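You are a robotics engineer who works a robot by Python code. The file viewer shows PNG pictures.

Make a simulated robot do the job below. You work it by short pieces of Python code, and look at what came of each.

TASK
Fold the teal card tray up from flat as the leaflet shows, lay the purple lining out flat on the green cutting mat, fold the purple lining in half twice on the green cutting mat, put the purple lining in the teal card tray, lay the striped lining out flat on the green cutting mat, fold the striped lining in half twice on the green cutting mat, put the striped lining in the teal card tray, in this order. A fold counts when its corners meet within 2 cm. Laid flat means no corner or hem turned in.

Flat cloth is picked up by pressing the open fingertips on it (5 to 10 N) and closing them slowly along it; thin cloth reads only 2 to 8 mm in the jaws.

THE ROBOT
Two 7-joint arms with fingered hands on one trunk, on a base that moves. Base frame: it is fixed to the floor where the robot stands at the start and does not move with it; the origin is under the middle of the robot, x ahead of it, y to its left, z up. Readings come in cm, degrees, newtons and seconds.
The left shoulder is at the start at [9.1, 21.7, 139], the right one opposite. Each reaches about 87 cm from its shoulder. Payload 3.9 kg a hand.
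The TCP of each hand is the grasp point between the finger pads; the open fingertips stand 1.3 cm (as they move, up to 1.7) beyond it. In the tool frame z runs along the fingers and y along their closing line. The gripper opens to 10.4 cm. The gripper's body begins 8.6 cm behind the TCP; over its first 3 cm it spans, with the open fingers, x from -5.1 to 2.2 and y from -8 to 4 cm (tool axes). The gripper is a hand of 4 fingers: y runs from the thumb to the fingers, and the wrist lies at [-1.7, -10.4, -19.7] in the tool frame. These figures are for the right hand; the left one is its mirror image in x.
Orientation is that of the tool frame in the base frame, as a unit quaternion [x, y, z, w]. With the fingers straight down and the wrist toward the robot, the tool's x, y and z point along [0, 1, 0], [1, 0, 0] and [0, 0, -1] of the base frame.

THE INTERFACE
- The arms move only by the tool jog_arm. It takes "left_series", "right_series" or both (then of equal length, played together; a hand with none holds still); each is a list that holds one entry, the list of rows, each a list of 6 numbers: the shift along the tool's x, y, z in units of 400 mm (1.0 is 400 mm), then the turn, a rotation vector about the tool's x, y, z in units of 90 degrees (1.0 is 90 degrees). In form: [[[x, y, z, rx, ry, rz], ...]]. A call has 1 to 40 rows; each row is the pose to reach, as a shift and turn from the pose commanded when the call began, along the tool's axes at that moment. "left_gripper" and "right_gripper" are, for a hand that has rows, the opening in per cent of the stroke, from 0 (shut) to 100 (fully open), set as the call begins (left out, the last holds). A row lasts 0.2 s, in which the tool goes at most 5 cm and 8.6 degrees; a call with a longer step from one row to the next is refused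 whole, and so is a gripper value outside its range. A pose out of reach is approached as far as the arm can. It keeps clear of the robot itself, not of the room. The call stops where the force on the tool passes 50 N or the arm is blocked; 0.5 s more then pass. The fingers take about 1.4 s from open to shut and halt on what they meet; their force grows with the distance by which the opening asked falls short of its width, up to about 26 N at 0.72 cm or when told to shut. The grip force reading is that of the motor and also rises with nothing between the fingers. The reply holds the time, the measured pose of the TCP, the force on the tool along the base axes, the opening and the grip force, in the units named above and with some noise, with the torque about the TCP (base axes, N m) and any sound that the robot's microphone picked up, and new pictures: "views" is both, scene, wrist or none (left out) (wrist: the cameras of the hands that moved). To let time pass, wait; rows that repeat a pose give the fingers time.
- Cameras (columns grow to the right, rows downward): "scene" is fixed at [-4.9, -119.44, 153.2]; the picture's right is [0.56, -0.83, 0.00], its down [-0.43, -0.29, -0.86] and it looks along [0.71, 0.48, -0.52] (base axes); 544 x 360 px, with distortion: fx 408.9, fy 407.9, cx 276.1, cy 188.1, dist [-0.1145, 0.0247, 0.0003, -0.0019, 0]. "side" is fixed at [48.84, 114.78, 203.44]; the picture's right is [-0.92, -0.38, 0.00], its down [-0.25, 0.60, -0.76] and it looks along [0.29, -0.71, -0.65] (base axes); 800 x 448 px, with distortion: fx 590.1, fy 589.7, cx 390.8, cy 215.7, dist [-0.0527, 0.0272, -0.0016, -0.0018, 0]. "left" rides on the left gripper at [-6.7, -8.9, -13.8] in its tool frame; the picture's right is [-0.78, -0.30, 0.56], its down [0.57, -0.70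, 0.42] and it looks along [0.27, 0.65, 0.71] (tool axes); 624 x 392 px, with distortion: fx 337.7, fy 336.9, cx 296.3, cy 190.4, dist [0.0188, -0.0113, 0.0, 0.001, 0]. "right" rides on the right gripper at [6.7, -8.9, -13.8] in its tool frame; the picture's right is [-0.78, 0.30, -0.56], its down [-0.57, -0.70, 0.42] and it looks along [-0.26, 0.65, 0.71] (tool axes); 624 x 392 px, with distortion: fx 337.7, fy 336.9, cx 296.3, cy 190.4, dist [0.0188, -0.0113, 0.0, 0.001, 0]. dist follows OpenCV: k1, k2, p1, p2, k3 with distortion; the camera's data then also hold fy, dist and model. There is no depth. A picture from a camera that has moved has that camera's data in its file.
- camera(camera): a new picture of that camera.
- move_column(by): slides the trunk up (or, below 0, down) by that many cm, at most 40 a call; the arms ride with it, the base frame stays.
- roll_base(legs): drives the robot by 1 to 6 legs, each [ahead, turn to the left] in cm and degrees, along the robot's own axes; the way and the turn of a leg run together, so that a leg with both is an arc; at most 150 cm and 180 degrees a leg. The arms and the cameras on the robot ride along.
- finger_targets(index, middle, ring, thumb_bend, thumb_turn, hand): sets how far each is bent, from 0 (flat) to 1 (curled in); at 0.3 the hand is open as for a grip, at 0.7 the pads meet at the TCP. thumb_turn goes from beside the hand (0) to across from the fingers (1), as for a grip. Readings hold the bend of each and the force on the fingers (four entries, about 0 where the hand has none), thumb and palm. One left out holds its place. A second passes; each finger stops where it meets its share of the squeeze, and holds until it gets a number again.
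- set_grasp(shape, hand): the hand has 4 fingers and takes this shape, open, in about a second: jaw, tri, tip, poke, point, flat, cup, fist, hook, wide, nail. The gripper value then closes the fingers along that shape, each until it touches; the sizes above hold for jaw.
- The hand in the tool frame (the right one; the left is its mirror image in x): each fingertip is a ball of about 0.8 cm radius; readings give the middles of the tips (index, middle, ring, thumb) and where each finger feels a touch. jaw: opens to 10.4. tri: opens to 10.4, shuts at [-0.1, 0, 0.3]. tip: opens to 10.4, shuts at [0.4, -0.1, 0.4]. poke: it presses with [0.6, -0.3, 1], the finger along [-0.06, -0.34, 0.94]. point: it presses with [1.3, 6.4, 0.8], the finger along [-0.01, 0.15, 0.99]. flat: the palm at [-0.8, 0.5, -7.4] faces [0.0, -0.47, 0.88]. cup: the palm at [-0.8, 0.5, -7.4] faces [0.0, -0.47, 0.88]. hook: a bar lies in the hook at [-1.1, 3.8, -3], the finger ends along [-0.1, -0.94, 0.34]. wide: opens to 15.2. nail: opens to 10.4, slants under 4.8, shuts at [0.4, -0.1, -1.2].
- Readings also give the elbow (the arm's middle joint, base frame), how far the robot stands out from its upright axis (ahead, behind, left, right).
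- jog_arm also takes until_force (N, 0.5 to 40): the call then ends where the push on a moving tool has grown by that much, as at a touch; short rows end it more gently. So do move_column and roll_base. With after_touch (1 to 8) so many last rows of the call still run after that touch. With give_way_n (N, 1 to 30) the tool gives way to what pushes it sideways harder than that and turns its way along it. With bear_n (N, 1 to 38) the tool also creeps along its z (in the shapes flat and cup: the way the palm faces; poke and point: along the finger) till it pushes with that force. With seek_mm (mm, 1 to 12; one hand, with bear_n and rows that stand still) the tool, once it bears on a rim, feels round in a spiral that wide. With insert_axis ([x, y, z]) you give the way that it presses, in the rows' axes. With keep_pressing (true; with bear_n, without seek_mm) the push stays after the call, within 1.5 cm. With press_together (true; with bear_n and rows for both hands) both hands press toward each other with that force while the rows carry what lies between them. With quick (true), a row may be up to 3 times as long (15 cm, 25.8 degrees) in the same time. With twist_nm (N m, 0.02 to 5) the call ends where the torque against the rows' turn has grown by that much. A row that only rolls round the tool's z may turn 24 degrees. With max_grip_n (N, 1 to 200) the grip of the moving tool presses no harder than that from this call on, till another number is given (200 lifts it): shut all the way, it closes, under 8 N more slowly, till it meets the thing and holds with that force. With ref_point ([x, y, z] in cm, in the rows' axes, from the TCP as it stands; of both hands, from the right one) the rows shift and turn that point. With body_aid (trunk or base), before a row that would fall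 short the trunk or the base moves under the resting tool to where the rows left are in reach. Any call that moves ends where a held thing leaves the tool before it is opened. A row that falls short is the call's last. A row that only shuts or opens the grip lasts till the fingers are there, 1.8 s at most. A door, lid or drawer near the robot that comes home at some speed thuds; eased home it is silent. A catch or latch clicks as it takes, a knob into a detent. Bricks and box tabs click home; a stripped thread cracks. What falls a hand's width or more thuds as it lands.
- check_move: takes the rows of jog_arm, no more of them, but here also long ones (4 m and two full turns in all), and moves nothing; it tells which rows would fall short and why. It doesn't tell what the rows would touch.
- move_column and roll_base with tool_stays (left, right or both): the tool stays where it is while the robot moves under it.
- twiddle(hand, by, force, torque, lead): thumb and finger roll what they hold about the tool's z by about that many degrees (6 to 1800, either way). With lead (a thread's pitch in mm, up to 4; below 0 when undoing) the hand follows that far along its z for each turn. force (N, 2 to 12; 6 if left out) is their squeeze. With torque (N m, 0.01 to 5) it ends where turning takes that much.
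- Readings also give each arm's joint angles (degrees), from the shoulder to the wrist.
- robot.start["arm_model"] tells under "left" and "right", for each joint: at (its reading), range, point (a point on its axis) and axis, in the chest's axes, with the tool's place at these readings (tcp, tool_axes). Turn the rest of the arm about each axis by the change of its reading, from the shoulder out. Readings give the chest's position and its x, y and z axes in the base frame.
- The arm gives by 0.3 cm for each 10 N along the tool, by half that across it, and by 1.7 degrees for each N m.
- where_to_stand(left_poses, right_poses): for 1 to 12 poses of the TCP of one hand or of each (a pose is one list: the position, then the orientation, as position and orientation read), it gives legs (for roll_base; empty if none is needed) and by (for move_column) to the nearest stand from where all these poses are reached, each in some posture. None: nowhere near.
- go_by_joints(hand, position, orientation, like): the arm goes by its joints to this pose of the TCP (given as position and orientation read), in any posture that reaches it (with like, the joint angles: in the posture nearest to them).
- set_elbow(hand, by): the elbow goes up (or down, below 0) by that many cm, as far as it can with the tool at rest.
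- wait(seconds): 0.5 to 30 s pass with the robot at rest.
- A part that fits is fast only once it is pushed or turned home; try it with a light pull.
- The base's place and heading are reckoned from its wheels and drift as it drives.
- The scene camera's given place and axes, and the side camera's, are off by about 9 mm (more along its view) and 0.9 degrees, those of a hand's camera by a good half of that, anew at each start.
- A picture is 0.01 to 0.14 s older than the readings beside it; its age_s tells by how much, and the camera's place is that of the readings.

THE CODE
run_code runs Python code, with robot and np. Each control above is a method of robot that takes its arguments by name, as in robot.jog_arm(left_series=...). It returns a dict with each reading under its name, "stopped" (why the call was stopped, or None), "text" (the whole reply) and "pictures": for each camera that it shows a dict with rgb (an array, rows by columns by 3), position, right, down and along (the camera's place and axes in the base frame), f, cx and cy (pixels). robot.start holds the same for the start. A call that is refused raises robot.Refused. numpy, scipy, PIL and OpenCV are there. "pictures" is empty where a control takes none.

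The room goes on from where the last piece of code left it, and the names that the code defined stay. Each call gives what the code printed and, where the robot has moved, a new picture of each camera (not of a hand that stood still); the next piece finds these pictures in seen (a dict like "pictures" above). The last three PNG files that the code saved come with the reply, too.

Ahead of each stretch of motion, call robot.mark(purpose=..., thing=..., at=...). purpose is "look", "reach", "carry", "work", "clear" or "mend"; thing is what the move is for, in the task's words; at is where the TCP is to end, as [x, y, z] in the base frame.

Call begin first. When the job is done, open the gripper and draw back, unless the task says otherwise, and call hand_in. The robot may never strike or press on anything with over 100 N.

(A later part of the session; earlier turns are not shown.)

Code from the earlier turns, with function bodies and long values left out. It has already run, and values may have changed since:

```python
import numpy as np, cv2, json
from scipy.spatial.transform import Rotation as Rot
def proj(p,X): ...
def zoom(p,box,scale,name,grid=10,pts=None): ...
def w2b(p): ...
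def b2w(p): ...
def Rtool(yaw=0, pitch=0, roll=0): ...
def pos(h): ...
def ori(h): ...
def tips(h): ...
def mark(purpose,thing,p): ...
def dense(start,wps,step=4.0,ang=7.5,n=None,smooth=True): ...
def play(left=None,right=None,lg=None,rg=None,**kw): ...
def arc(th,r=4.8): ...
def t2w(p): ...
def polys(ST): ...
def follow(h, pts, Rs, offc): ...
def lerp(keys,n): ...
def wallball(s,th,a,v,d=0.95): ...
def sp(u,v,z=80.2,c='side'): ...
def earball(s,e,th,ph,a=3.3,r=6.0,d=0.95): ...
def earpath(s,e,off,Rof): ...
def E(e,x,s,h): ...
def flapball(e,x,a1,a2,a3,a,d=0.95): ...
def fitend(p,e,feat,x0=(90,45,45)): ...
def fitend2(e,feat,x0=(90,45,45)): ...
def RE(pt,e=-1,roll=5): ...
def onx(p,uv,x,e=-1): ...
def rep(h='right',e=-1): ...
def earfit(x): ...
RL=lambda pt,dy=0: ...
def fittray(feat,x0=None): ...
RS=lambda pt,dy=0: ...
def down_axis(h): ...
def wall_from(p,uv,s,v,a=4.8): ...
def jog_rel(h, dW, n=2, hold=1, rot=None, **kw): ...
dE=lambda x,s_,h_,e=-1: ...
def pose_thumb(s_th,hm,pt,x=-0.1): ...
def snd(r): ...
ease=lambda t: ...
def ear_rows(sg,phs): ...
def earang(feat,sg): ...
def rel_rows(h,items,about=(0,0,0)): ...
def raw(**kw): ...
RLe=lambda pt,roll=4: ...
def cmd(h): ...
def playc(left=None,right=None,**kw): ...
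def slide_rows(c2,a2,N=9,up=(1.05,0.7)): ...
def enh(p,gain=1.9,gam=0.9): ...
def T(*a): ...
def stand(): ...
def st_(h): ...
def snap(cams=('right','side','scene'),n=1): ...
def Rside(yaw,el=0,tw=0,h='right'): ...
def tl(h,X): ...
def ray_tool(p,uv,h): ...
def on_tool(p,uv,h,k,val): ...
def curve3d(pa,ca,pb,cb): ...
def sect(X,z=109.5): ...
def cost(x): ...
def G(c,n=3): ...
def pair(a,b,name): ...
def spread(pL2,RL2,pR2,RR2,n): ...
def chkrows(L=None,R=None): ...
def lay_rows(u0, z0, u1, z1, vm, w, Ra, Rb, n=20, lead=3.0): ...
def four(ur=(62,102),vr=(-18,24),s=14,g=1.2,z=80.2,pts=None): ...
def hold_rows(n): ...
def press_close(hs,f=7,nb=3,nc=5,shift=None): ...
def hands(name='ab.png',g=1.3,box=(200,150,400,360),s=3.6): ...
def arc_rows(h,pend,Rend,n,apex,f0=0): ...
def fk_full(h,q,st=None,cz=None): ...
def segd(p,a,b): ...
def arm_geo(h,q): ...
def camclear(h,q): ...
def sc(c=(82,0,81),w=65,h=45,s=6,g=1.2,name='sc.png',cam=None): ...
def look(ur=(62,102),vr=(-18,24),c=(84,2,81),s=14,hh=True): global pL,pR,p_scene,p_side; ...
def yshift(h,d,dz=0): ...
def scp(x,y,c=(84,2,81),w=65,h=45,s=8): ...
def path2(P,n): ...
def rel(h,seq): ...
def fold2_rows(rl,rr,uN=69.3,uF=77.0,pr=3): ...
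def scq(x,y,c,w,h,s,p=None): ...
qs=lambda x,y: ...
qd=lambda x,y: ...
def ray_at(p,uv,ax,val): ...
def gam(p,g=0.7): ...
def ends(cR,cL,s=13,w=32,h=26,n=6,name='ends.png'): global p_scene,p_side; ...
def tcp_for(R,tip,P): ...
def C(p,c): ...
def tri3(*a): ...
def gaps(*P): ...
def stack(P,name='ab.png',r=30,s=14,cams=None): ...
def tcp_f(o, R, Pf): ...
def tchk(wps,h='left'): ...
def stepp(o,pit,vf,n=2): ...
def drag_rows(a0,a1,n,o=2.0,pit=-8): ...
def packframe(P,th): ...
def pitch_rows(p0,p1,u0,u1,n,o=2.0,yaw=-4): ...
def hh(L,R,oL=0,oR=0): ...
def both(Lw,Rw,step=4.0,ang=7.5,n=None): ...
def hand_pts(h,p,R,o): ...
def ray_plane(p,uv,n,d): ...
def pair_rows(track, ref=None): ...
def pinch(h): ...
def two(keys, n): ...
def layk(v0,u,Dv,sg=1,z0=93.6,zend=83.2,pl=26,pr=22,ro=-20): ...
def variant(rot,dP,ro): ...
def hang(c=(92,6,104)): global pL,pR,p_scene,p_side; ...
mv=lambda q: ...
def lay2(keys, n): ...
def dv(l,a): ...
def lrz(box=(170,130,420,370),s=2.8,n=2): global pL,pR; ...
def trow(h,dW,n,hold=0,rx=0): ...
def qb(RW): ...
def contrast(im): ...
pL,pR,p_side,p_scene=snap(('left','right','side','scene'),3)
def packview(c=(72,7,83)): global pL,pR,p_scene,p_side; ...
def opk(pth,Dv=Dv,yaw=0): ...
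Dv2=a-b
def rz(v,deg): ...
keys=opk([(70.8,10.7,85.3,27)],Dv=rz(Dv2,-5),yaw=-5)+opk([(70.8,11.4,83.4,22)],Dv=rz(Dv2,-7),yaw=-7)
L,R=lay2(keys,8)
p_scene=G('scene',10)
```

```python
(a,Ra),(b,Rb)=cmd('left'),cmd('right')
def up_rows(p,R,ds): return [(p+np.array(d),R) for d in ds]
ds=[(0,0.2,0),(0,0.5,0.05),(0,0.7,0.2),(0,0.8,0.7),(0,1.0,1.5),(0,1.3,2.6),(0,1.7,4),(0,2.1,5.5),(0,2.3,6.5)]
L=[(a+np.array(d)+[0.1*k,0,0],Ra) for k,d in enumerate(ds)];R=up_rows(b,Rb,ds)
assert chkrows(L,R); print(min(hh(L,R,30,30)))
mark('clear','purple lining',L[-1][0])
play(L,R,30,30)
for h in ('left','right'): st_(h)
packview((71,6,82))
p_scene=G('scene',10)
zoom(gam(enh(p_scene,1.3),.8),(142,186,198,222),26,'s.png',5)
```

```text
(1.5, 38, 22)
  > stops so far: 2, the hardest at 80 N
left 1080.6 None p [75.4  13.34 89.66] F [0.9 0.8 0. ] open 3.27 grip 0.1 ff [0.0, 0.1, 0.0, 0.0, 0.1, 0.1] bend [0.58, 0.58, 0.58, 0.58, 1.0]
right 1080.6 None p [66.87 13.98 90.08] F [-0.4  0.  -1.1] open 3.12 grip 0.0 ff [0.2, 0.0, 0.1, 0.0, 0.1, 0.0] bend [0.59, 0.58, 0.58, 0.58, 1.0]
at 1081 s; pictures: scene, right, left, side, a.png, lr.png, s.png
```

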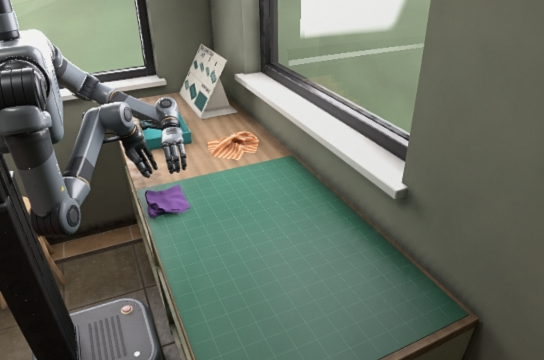

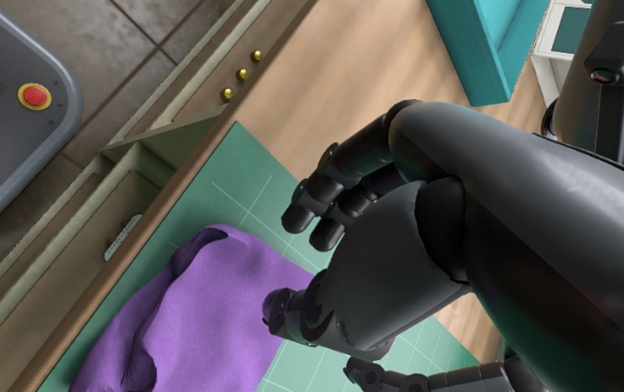

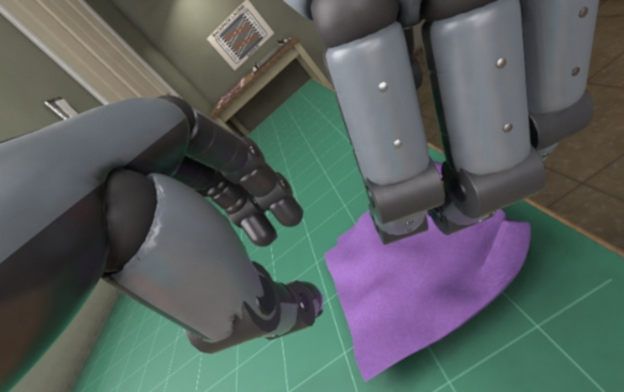

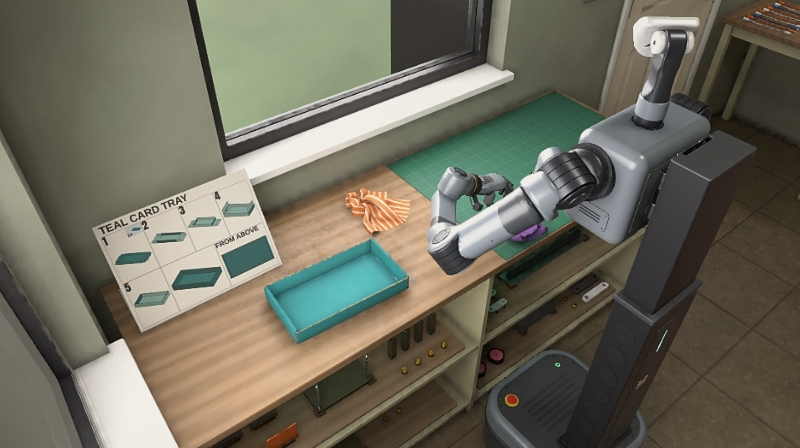

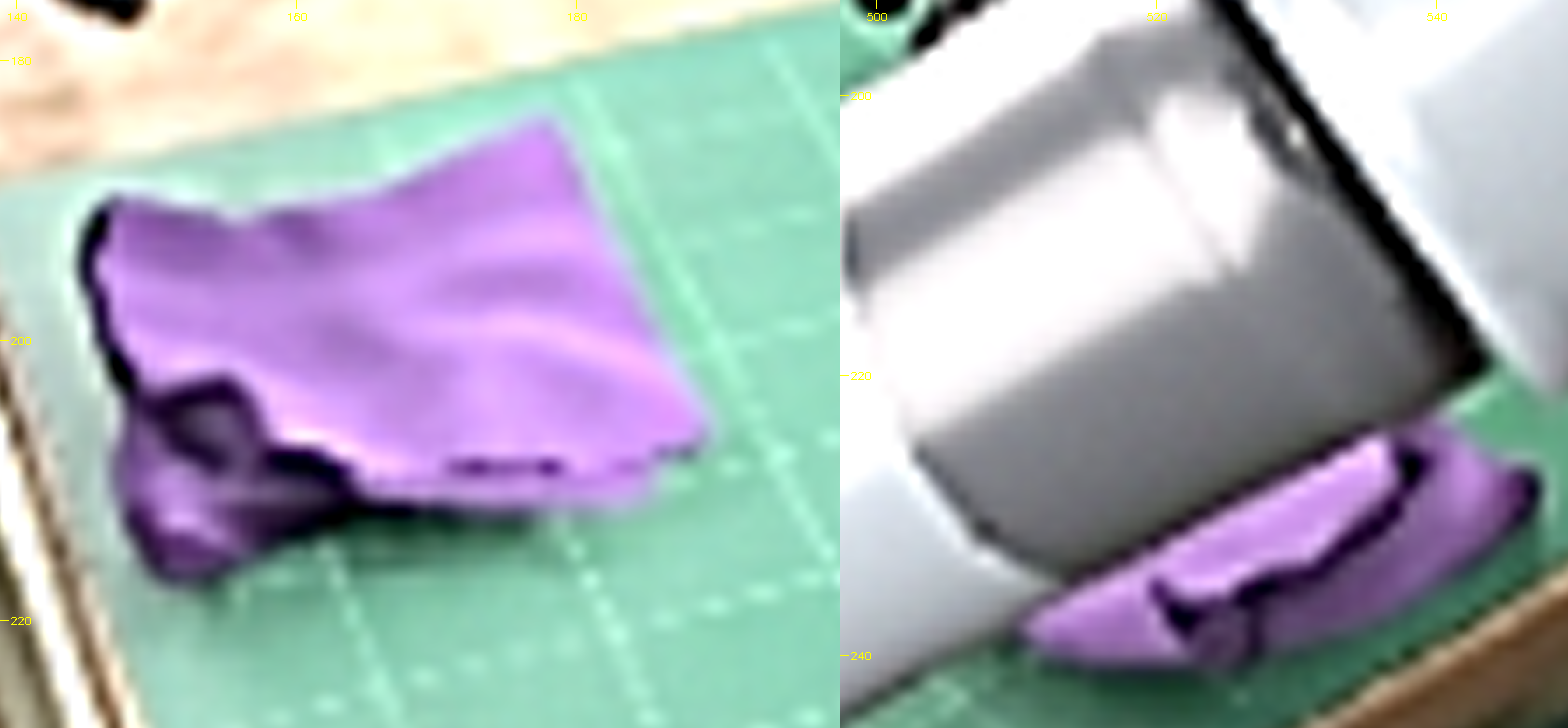

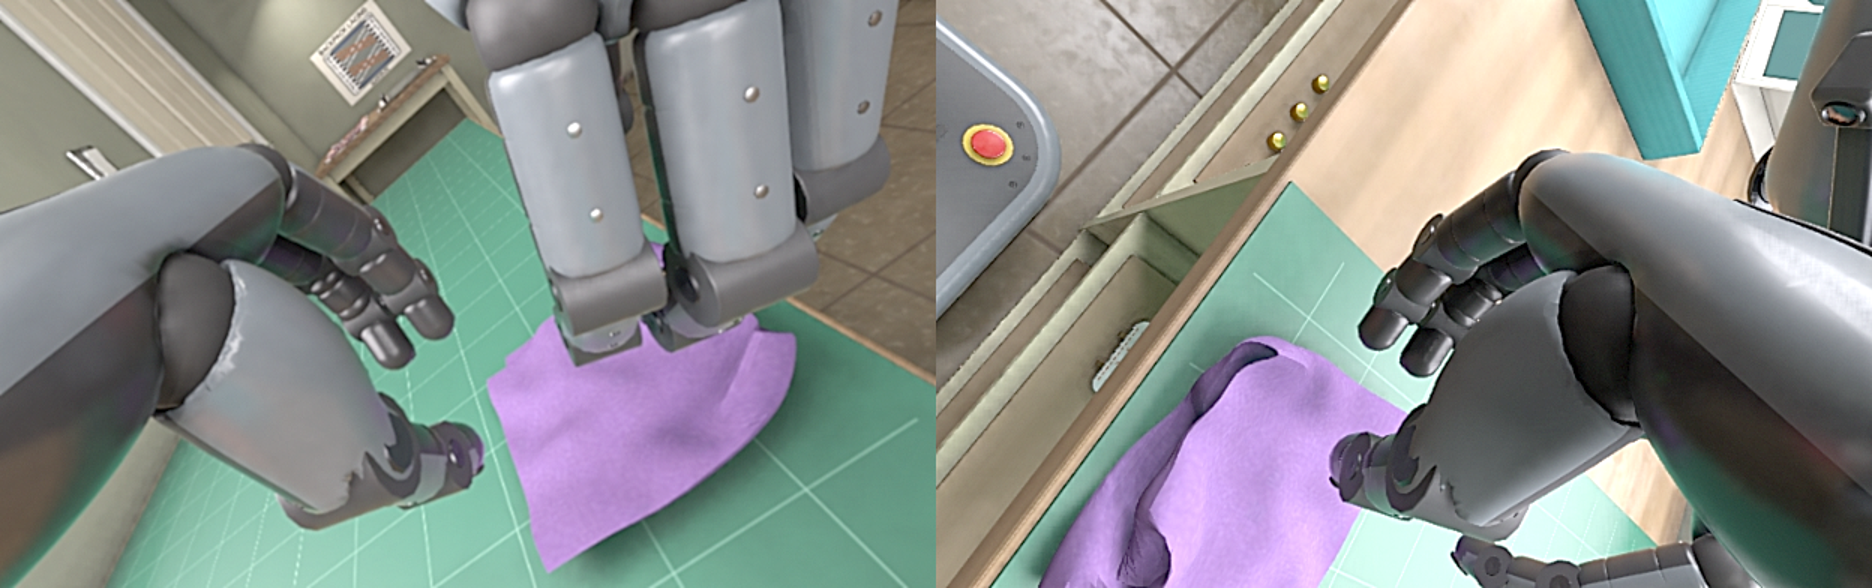

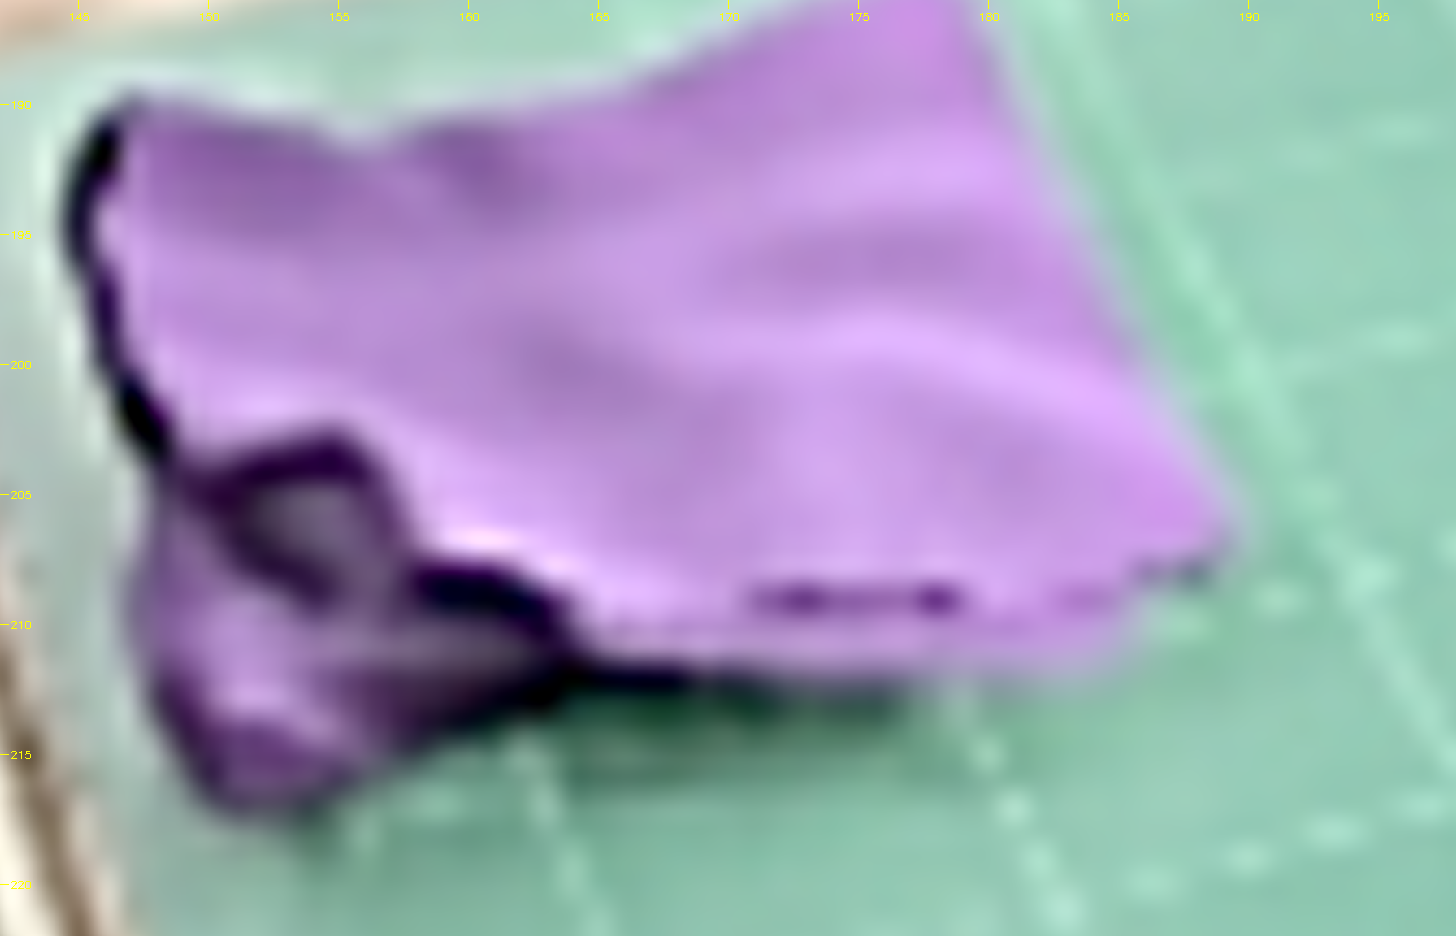

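```python
pL=G('left',6)
zoom(gam(enh(pL,1.2),.8),(300,200,420,392),6,'l.png',10)
zoom(contrast(pL) if False else gam(enh(pL,1.2),.8),(310,215,370,285),16,'l2.png',5)
```

```text
at 1081 s; pictures: l.png, l2.png
```

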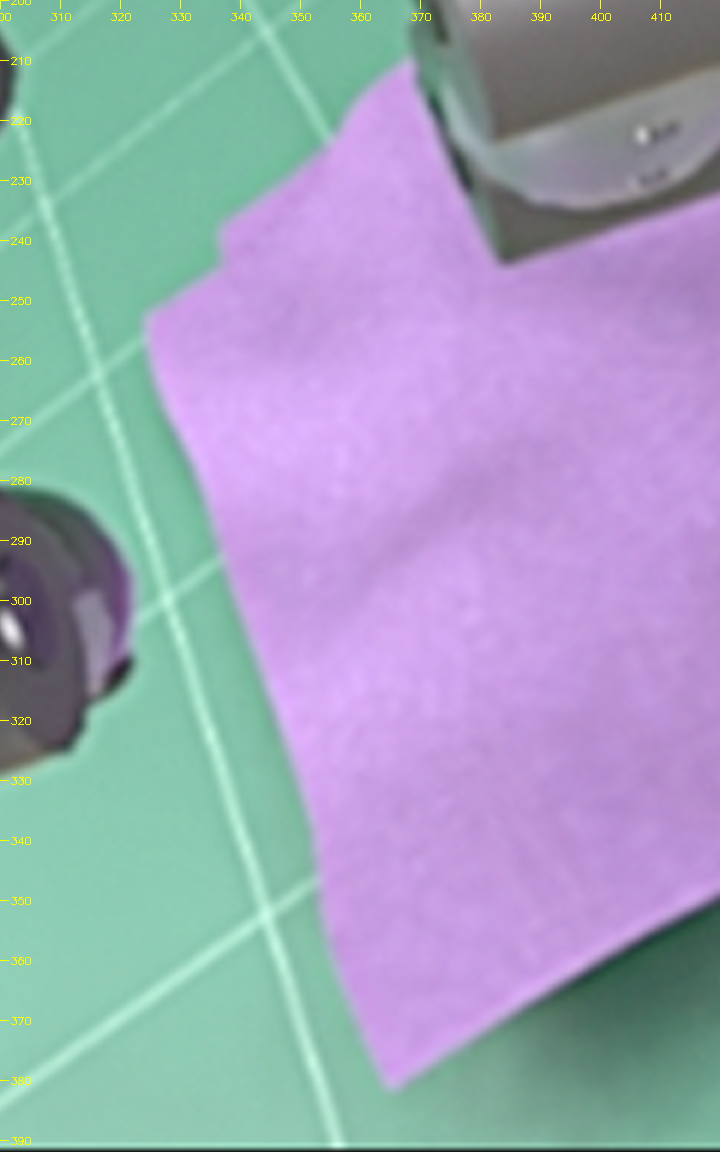

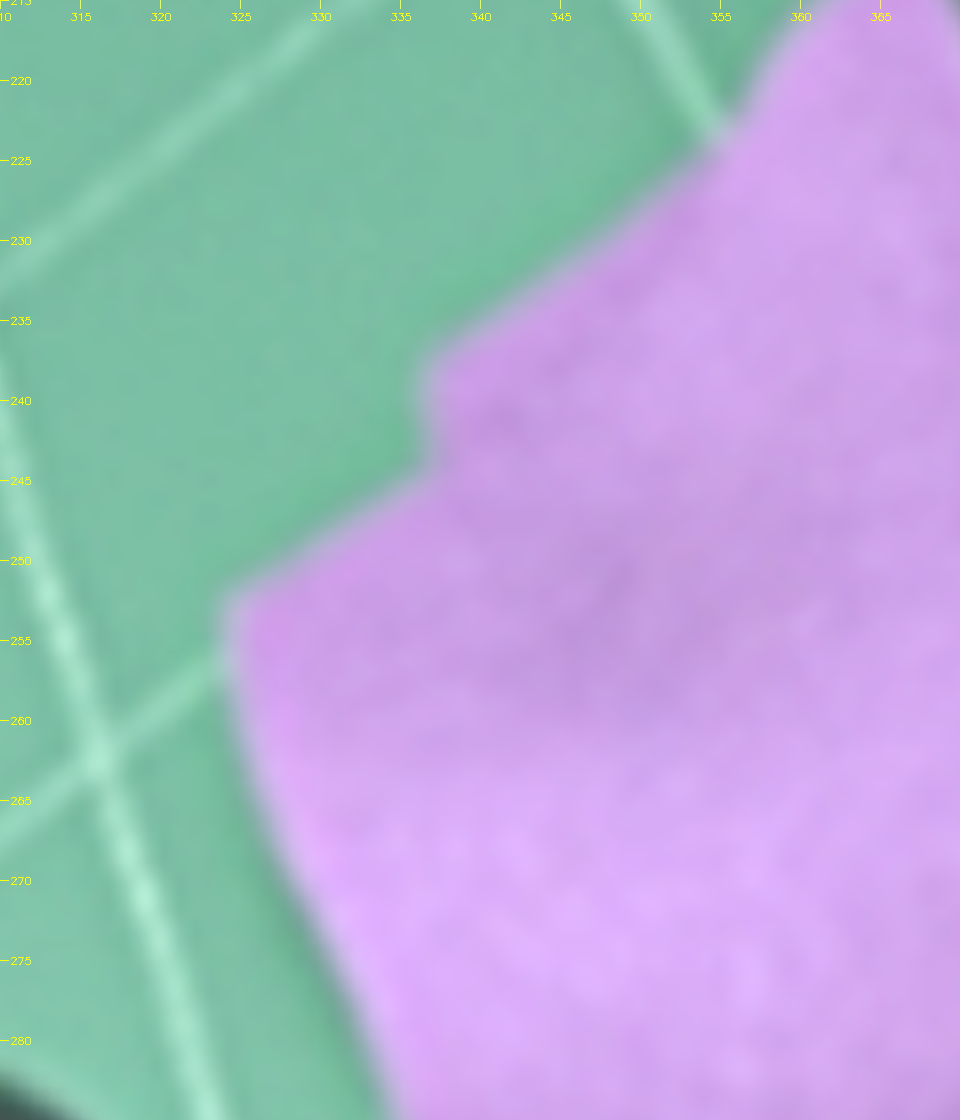

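```python
Dp=T((p_scene,(189.7,207.0)),(pL,(324,252.5)));Bp=T((p_scene,(185.7,211.5)),(pL,(336,238)))
print(Dp,Bp,np.linalg.norm(Dp[0]-Bp[0]))
print('nose far',T((p_scene,(178,184.3)),(pL,(365,382))))
print('nose near',T((p_scene,(147,189.7)),(pR,(222,225)),(pL,(530,223))))
four((58,84),(-6,22),18,z=80.8)
```

```text
(array([76.7,  2.1, 80.7]), array([[ 0.4, -0.2],
       [ 1.4, -0.6]])) (array([75.1,  0.9, 80.2]), array([[ 0.7, -0.3],
       [ 2.2, -1. ]])) 2.061552812808837
nose far (array([76.7, 15.7, 81.9]), array([[ 0.6, -0.4],
       [ 4.2, -1.7]]))
nose near (array([65.5, 14.4, 83.3]), array([[-0.9,  0.2],
       [ 0.2, -2.8],
       [-9.4,  2.5]]))
at 1081 s; pictures: four.png
```

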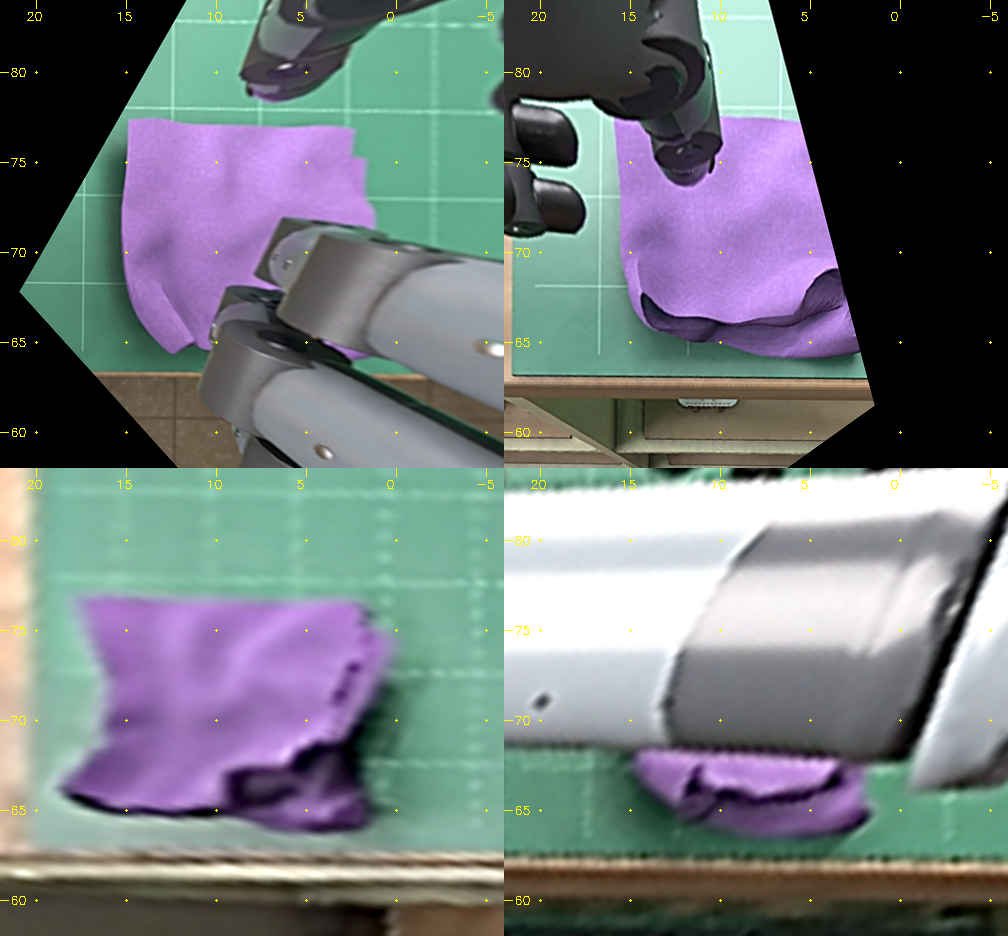

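```python
def camat(h,p,R,like=None):
    s=-1 if h=='left' else 1
    q=dict(like if like is not None else (pL if h=='left' else pR))
    p0,R0=pos(h),ori(h)
    # carry the calibrated camera along with the tool
    Rd=R*R0.inv()
    c=b2w(np.array(q['position'])).ravel();c2=np.array(p)+Rd.apply(c-p0)
    q['position']=w2b(c2).ravel().tolist()
    for k in ('right','down','along'):
        q[k]=w2b(Rd.apply(b2w(np.array(q[k])).ravel())).ravel().tolist()
    return q,c2
pL,pR=snap(('left','right'),1)
tgt=np.array([76,2.3,80.4])
for P,Y,Pi,Ro in [((84,-3,84.5),-100,35,0),((85,-1,84.5),-110,35,0),((85,0,84.5),-115,35,0),((84,-2,84.5),-110,40,10),((84,-2,84.5),-110,40,-10),((85,-3,84.5),-105,40,-15)]:
    R_=Rtool(Y,Pi,Ro);q,c=camat('left',P,R_);d=tgt-c
    a,ra=hand_pts('left',np.array(P,float),R_,30)
    ok=chkrows(dense(cmd('left'),[(np.array(P,float),R_)]))
    print(P,Y,Pi,Ro,'cam',np.round(c,1),'px',np.round(proj(q,w2b(tgt))),'dist %.1f el %.0f az %.0f'%(np.linalg.norm(d),np.degrees(np.arcsin(-d[2]/np.linalg.norm(d))),np.degrees(np.arctan2(-d[1],-d[0]))),'low',np.round((a[:,2]-ra).min(),1),ok)
```

```text
(84, -3, 84.5) -100 35 0 cam [80.  13.  90.5] px [[541. 262.]] dist 15.2 el 41 az 69 low 74.3 True
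(85, -1, 84.5) -110 35 0 cam [83.9 15.4 90.5] px [[506. 209.]] dist 18.3 el 33 az 59 low 74.3 True
(85, 0, 84.5) -115 35 0 cam [85.3 16.4 90.5] px [[480. 201.]] dist 19.7 el 31 az 57 low 74.3 True
(84, -2, 84.5) -110 40 10 cam [80.6 14.8 88.1] px [[514. 212.]] dist 15.4 el 30 az 70 low 73.2 True
left hand would fall short: row 5 (row 5: the arm is stretched; short by 2.6 cm and 3.0 degrees; the last pose is in reach with the trunk moved by -15.0 cm; with body_aid the robot looks for a place from which the rows are in reach)
left fingertips at the last pose, as now bent (base frame): [[69.4, -44.5, 86.0], [70.5, -46.1, 85.7], [71.9, -47.8, 85.7], [72.8, -42.8, 82.9]]
(84, -2, 84.5) -110 40 -10 cam [85.5 14.6 89.9] px [[504. 248.]] dist 18.2 el 31 az 52 low 73.2 False
left hand would fall short: row 5 (row 5: the arm is stretched; short by 3.6 cm and 5.0 degrees; the last pose is in reach with the trunk moved by -20.0 cm; with body_aid the robot looks for a place from which the rows are in reach)
left fingertips at the last pose, as now bent (base frame): [[69.8, -46.0, 86.1], [71.0, -47.6, 85.7], [72.4, -49.2, 85.5], [73.0, -44.1, 82.9]]
(85, -3, 84.5) -105 40 -15 cam [86.4 13.5 90.1] px [[543. 258.]] dist 18.1 el 32 az 47 low 73.2 False
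at 1081 s; pictures: scene, side
```

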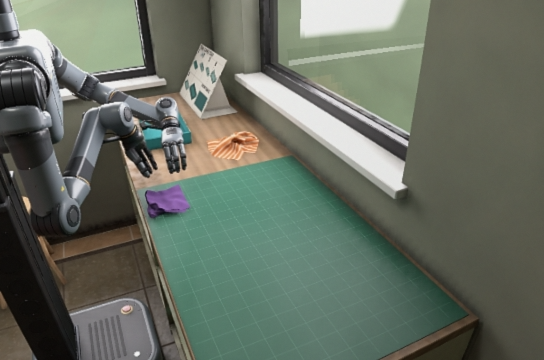

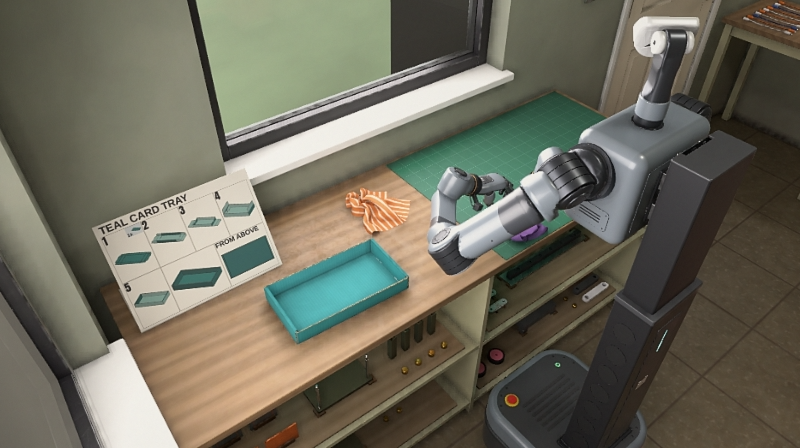

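```python
q,c=camat('left',(76.89,8.25,88.22),Rtool(-90,24,0));print(np.round(c,1))
B_=ray_at(q,(355.3,384.7),2,80.25);print('B',B_)
for z in (80.4,80.8,81.2,81.6):
    A_=ray_at(q,(331.5,346.7),2,z);print('A',A_,np.round(np.linalg.norm(A_-B_),2))
```

```text
[70.2 21.9 96.9]
B [78.8 10.5 80.2]
A [79.8  7.7 80.4] 2.98
A [79.6  8.  80.8] 2.69
A [79.3  8.4 81.2] 2.38
A [79.1  8.7 81.6] 2.3
at 1081 s; pictures: none, as the robot has not moved
```

```python
pL,pR,p_side,p_scene=snap(('left','right','side','scene'),6)
zoom(gam(enh(pR,1.3),.75),(50,200,330,392),5,'r.png',20)
zoom(gam(enh(p_side,1.3),.8),(505,215,555,250),26,'s.png',5)
print(T((p_scene,(155,202.7)),(pR,(142.7,340)),(p_side,(535.9,224.4))))
print(np.round(b2w(np.array(p_side['position'])),1),np.round(b2w(np.array(pR['position'])),1))
```

```text
(array([66.2,  6.1, 82.8]), array([[-1.5,  0.5],
       [ 4.9,  9.5],
       [-0.8,  0.9]]))
[-14.7 124.  203.5] [ 55.6  10.8 103.1]
at 1081 s; pictures: r.png, s.png
```

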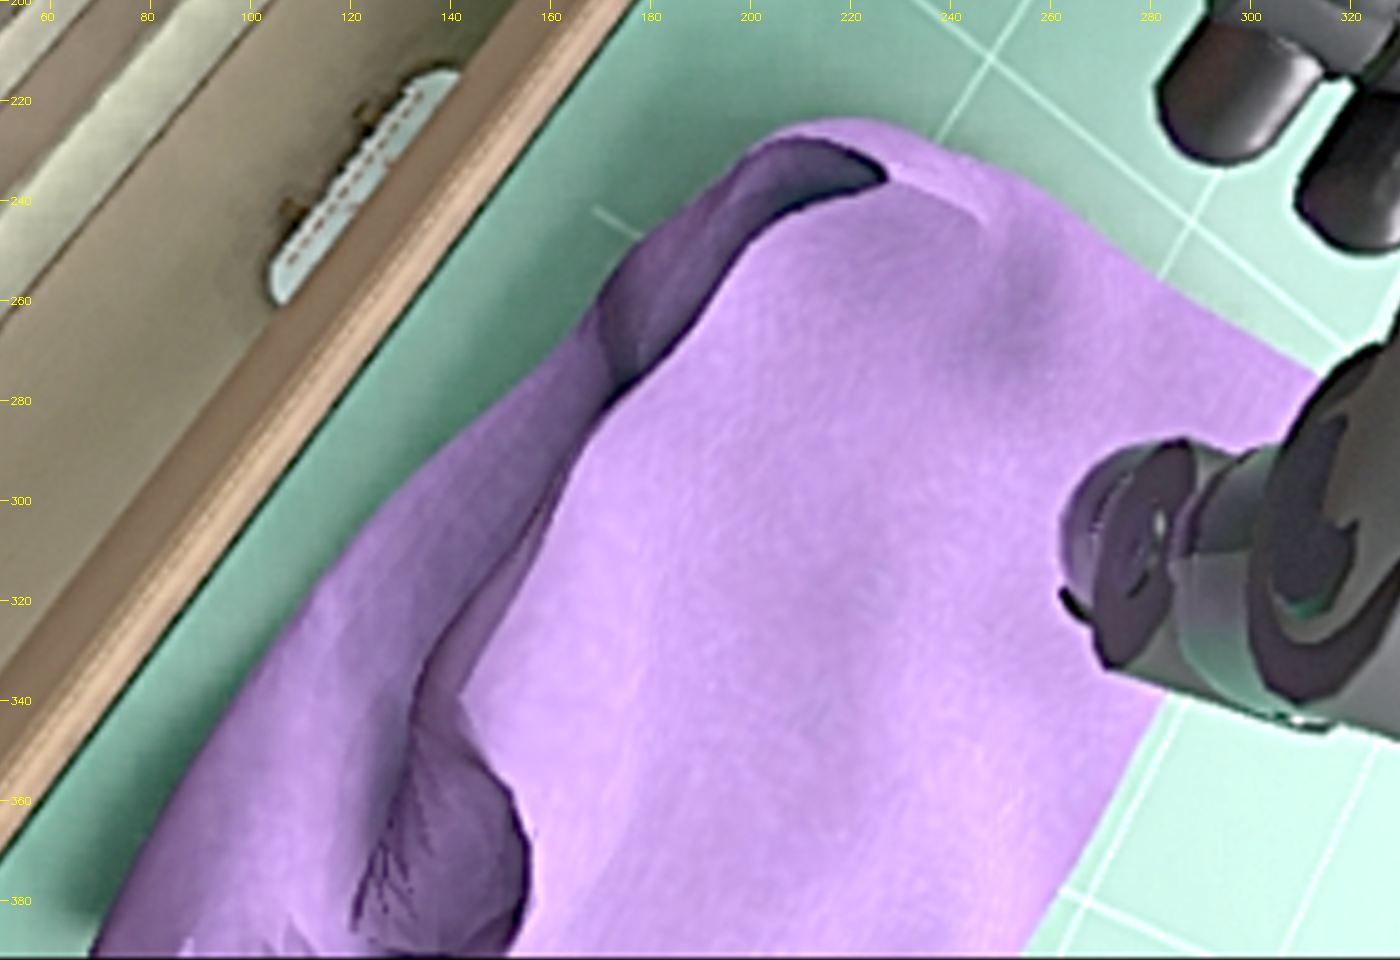

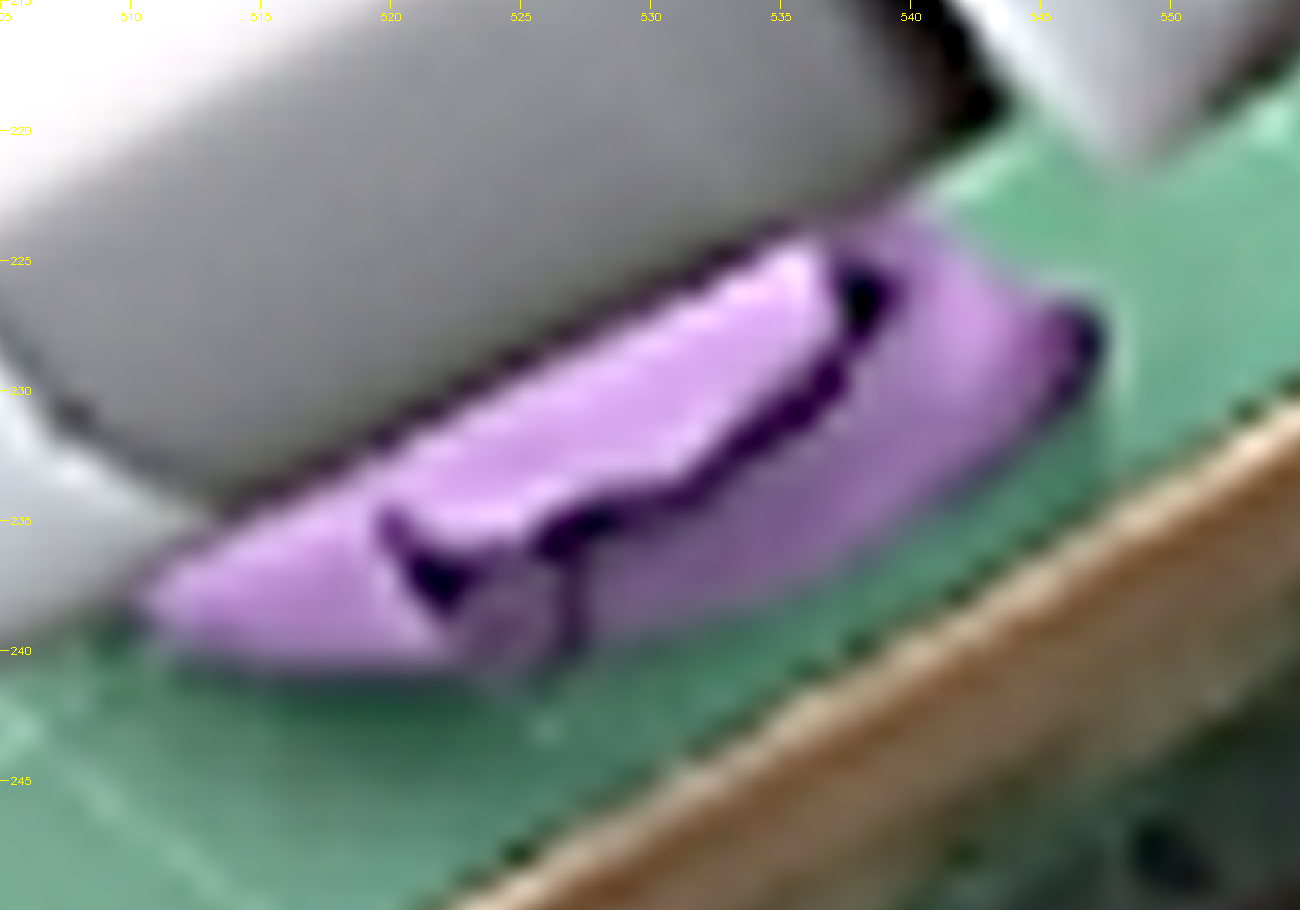

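```python
def tipat(h,R,o,which,P):
    # TCP so that a tip's centre is at P; o = opening in %
    y=10.4*o/200+0.8;w=o/100;s=-1 if h=='left' else 1
    t={'thumb':(0,-y,0.25),'index':(s*(0.7+0.5*w),y,0.4),'middle':(-s*1.1,y,0.4)}[which]
    return np.array(P,float)-R.apply(t)
RRp=Rtool(-25,22,0);pRp=tipat('right',RRp,45,'thumb',(65.4,2.8,81.5));print(pRp)
RLp=Rtool(-115,6,0);pLp=np.array([70.3,8.6,82.1])
(a,Ra),(b,Rb)=cmd('left'),cmd('right')
Lw=[(np.array([76,16,90.]),Rtool(-105,15,0)),(pLp+[1.5,3,4.5],RLp),(pLp+[0,0,2.0],RLp)]
Rw=[(np.array([66,8,90.5]),Rtool(55,-5,-12)),(np.array([66.5,1,88.5]),Rtool(5,12,0)),(pRp+[0,0,2.2],RRp)]
L,R=both(Lw,Rw,step=2.5)
print(len(L),chkrows(L,R),hh(L,R,1.5,4.7))
print(hh([(pLp,RLp)],[(pRp,RRp)],0,4.7))
e=pLp+10*np.array([np.cos(np.radians(57)),np.sin(np.radians(57)),0]);print(e,chkrows(dense(cmd('left'),[(e,RLp)])))
```

```text
[67.95370858  1.60918613 82.90806067]
16 True [(3.0, 0, 16), (2.2, 1, 17), (1.5, 3, 19), (2.1, 3, 19), (2.8, 3, 19), (2.9, 3, 11), (2.8, 3, 3), (2.6, 3, 3), (2.8, 3, 3), (3.4, 3, 3), (3.8, 11, 2), (4.1, 11, 2), (3.4, 19, 2), (2.7, 19, 2), (2.0, 19, 2), (1.3, 19, 2)]
[(1.3, 19, 2)]
[75.74639035 16.98670568 82.1       ] True
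at 1081 s; pictures: scene, side
```

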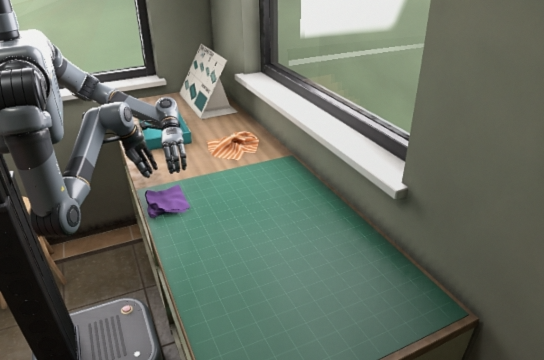

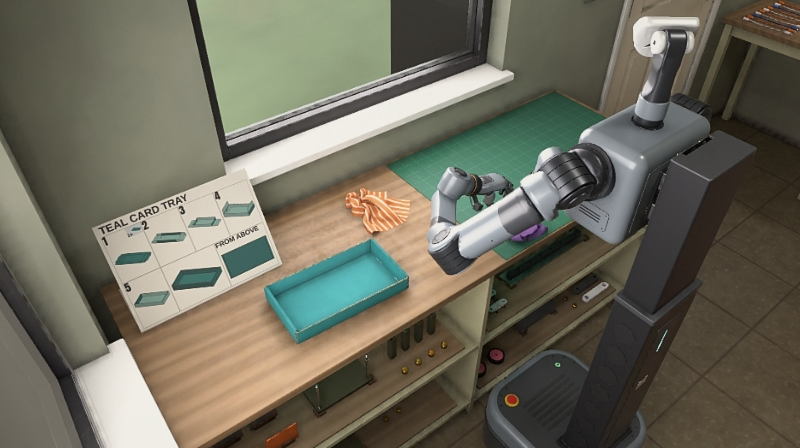

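```python
RRp=Rtool(-32,22,0);pRp=tipat('right',RRp,45,'thumb',(65.4,2.8,81.5));print(pRp)
RLp=Rtool(-103,8,0);pLp=np.array([70.3,8.6,82.1])
Lw=[(np.array([77,17,90.]),Rtool(-100,18,0)),(pLp+[2,4,5],RLp),(pLp+[0,0,2.2],RLp)]
Rw=[(np.array([65.5,7,90.5]),Rtool(55,-5,-12)),(np.array([66,1,88.5]),Rtool(0,12,0)),(pRp+[0,0,2.2],RRp)]
L,R=both(Lw,Rw,step=2.5)
h_=hh(L,R,1.5,4.7);print(len(L),min(h_),h_[-1]);assert chkrows(L,R) and min(h_)[0]>1.9
mark('mend','purple lining',pLp)
play(L,R,4,45)
for h in ('left','right'): st_(h);print(np.round(tips(h),1))
look((58,84),(-6,22),(71,6,82),18)
```

```text
[67.78954992  1.30684349 82.90806067]
17 (2.2, 7, 7) (2.2, 7, 7)
  > stops so far: 2, the hardest at 80 N
left 1085.6 None p [70.27  8.6  84.48] F [ 0.5 -0.1  0.8] open 0.46 grip 0.1 ff [0.0, 0.0, 0.0, 0.0, 0.0, 0.0] bend [0.69, 0.68, 0.69, 0.68, 1.0]
[[69.2  7.7 84.3]
 [71.1  7.2 84.2]
 [73.   7.  84.6]
 [70.6  9.6 83.9]]
right 1085.6 None p [68.    1.34 84.97] F [-0.2 -0.4 -0.6] open 4.61 grip 0.0 ff [0.0, 0.1, 0.0, 0.1, 0.0, 0.0] bend [0.52, 0.52, 0.52, 0.52, 1.0]
[[71.1  0.5 85.7]
 [70.  -1.2 85.8]
 [68.7 -2.9 86.1]
 [65.6  2.9 83.5]]
at 1086 s; pictures: scene, right, left, side, four.png, sc.png
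```

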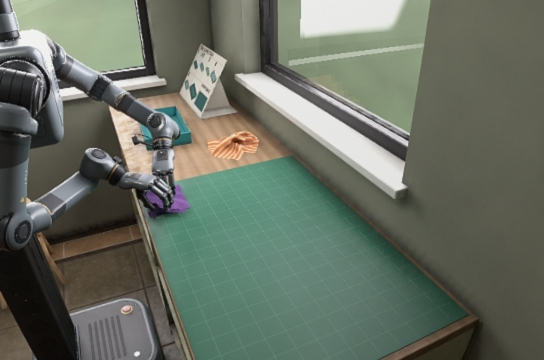

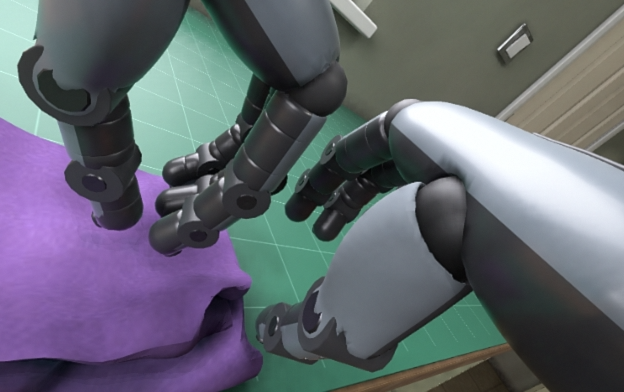

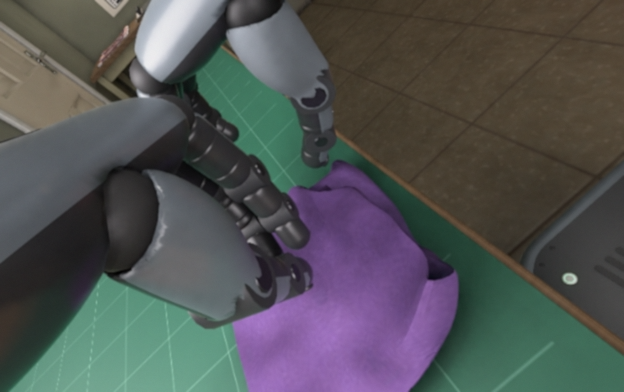

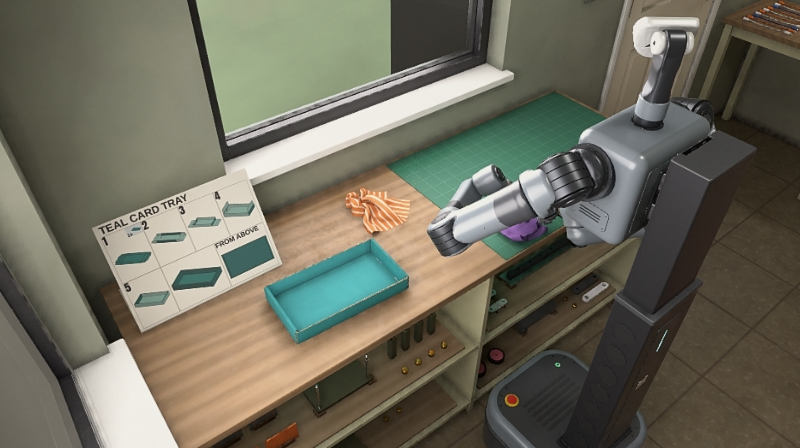

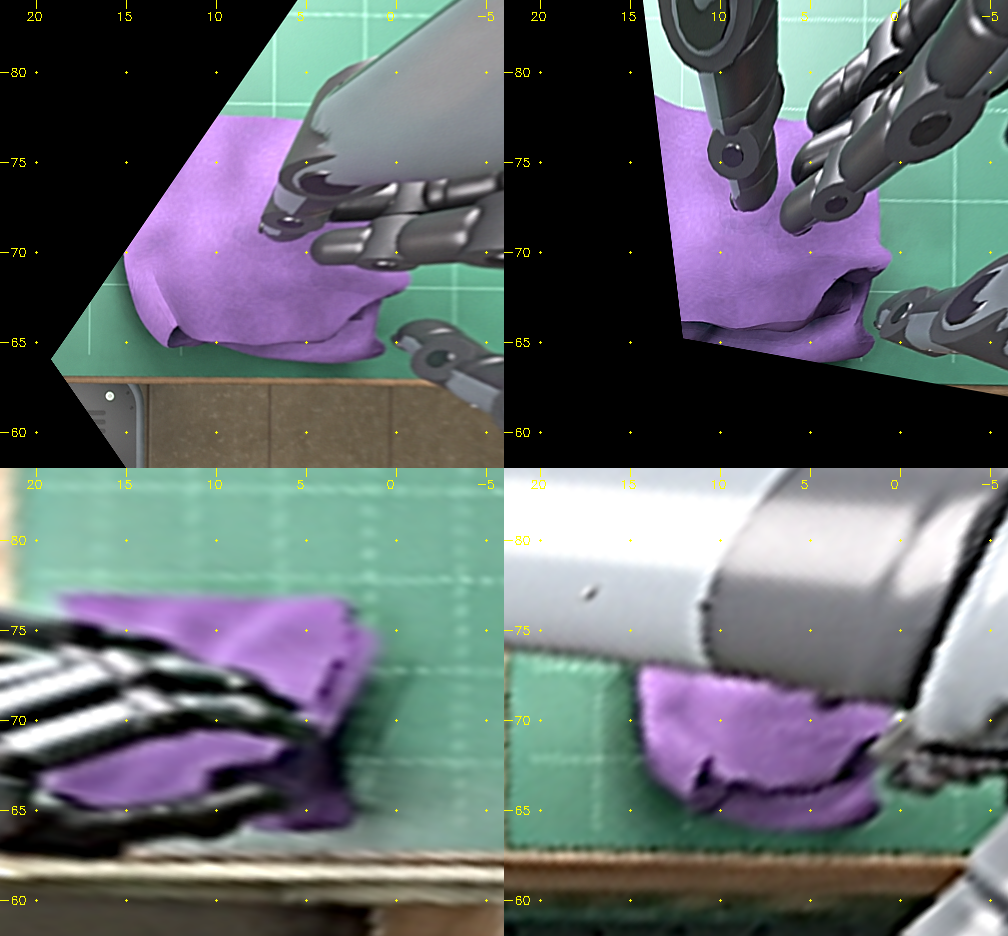

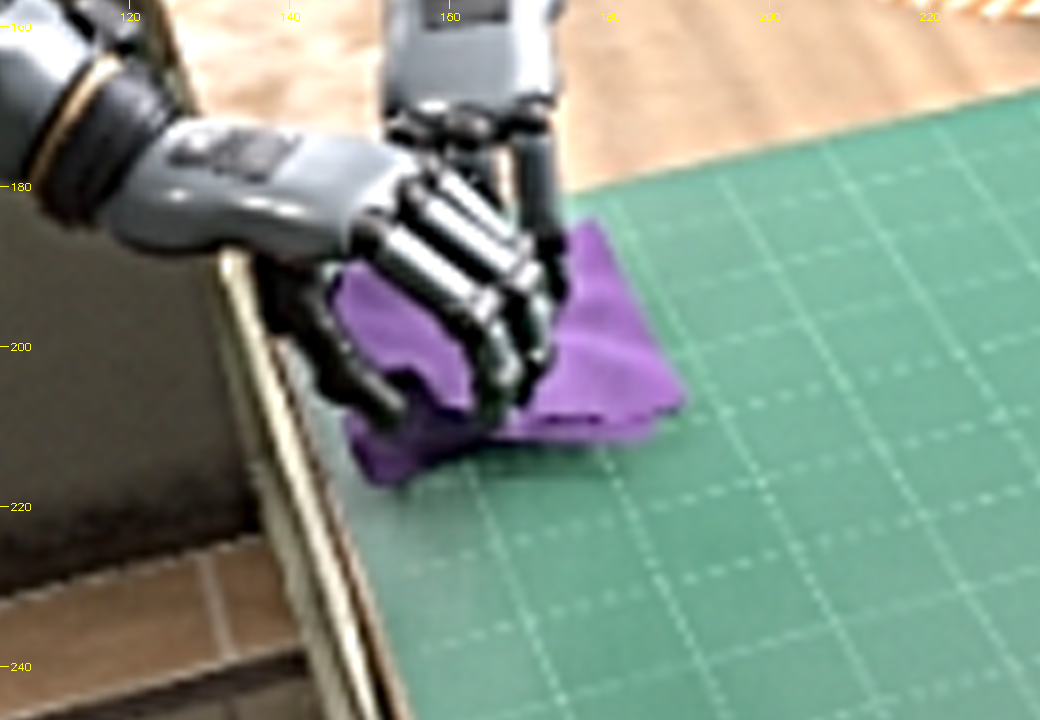

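```python
RLp=Rtool(-103,0,0)
L,R=both([(np.array([70.1,8.4,82.5]),RLp)],[(pRp+[-0.35,0.25,0.0],RRp)],step=0.8)
assert chkrows(L,R)
mark('mend','purple lining',L[-1][0])
play(L,R)
for h in ('left','right'): st_(h)
raw(right_series=hold_rows(3),bear_n=7,keep_pressing=True);st_('right');print(np.round(tips('right'),1))
raw(left_series=hold_rows(3),bear_n=2);st_('left');print(np.round(tips('left'),1))
dr=np.array([np.cos(np.radians(58)),np.sin(np.radians(58)),0])
raw(left_series=trow('left',6*dr,8),bear_n=2)
for h in ('left','right'): st_(h)
look((58,88),(-6,24),(71,6,82),17)
```

```text
> stops so far: 2, the hardest at 80 N
left 1086.7 None p [69.93  8.29 82.48] F [ 0.3 -0.7  0.4] open 0.46 grip 0.1 ff [0.0, 0.0, 0.0, 0.1, 0.0, 0.0] bend [0.69, 0.68, 0.69, 0.68, 1.0]
right 1086.7 None p [67.43  1.65 82.83] F [-0.4 -0.8  1.5] open 4.61 grip 0.0 ff [0.0, 0.1, 0.0, 0.0, 0.1, 0.1] bend [0.52, 0.52, 0.52, 0.52, 1.0]
  > stops so far: 2, the hardest at 80 N
right 1087.5 None p [67.37  1.63 82.78] F [-2.4  0.2  6.9] open 4.59 grip 0.0 ff [0.0, 0.1, 0.1, 0.1, 0.0, 0.0] bend [0.52, 0.52, 0.52, 0.53, 1.0]
[[70.5  0.8 83.5]
 [69.4 -0.9 83.5]
 [68.1 -2.6 83.9]
 [65.   3.1 81.4]]
  > stops so far: 2, the hardest at 80 N
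left 1088.6 None p [69.89  8.28 82.32] F [-0.6  0.3  0.2] open 0.46 grip 0.1 ff [0.0, 0.1, 0.0, 0.1, 0.0, 0.0] bend [0.69, 0.68, 0.69, 0.68, 1.0]
[[68.9  7.4 82. ]
 [70.8  6.9 81.9]
 [72.6  6.7 82.3]
 [70.2  9.4 81.9]]
  > stops so far: 2, the hardest at 80 N
left 1090.8 None p [73.21 13.27 81.69] F [-2.  -0.9  2. ] open 0.45 grip 0.1 ff [0.0, 0.0, 0.0, 0.0, 0.0, 0.0] bend [0.69, 0.69, 0.69, 0.68, 1.0]
right 1090.8 None p [67.38  1.59 82.96] F [-0.8 -0.1  7.4] open 4.73 grip 0.1 ff [0.0, 0.1, 0.0, 0.0, 0.0, 0.1] bend [0.52, 0.52, 0.52, 0.52, 1.0]
at 1091 s; pictures: scene, right, left, side, four.png, sc.png
```

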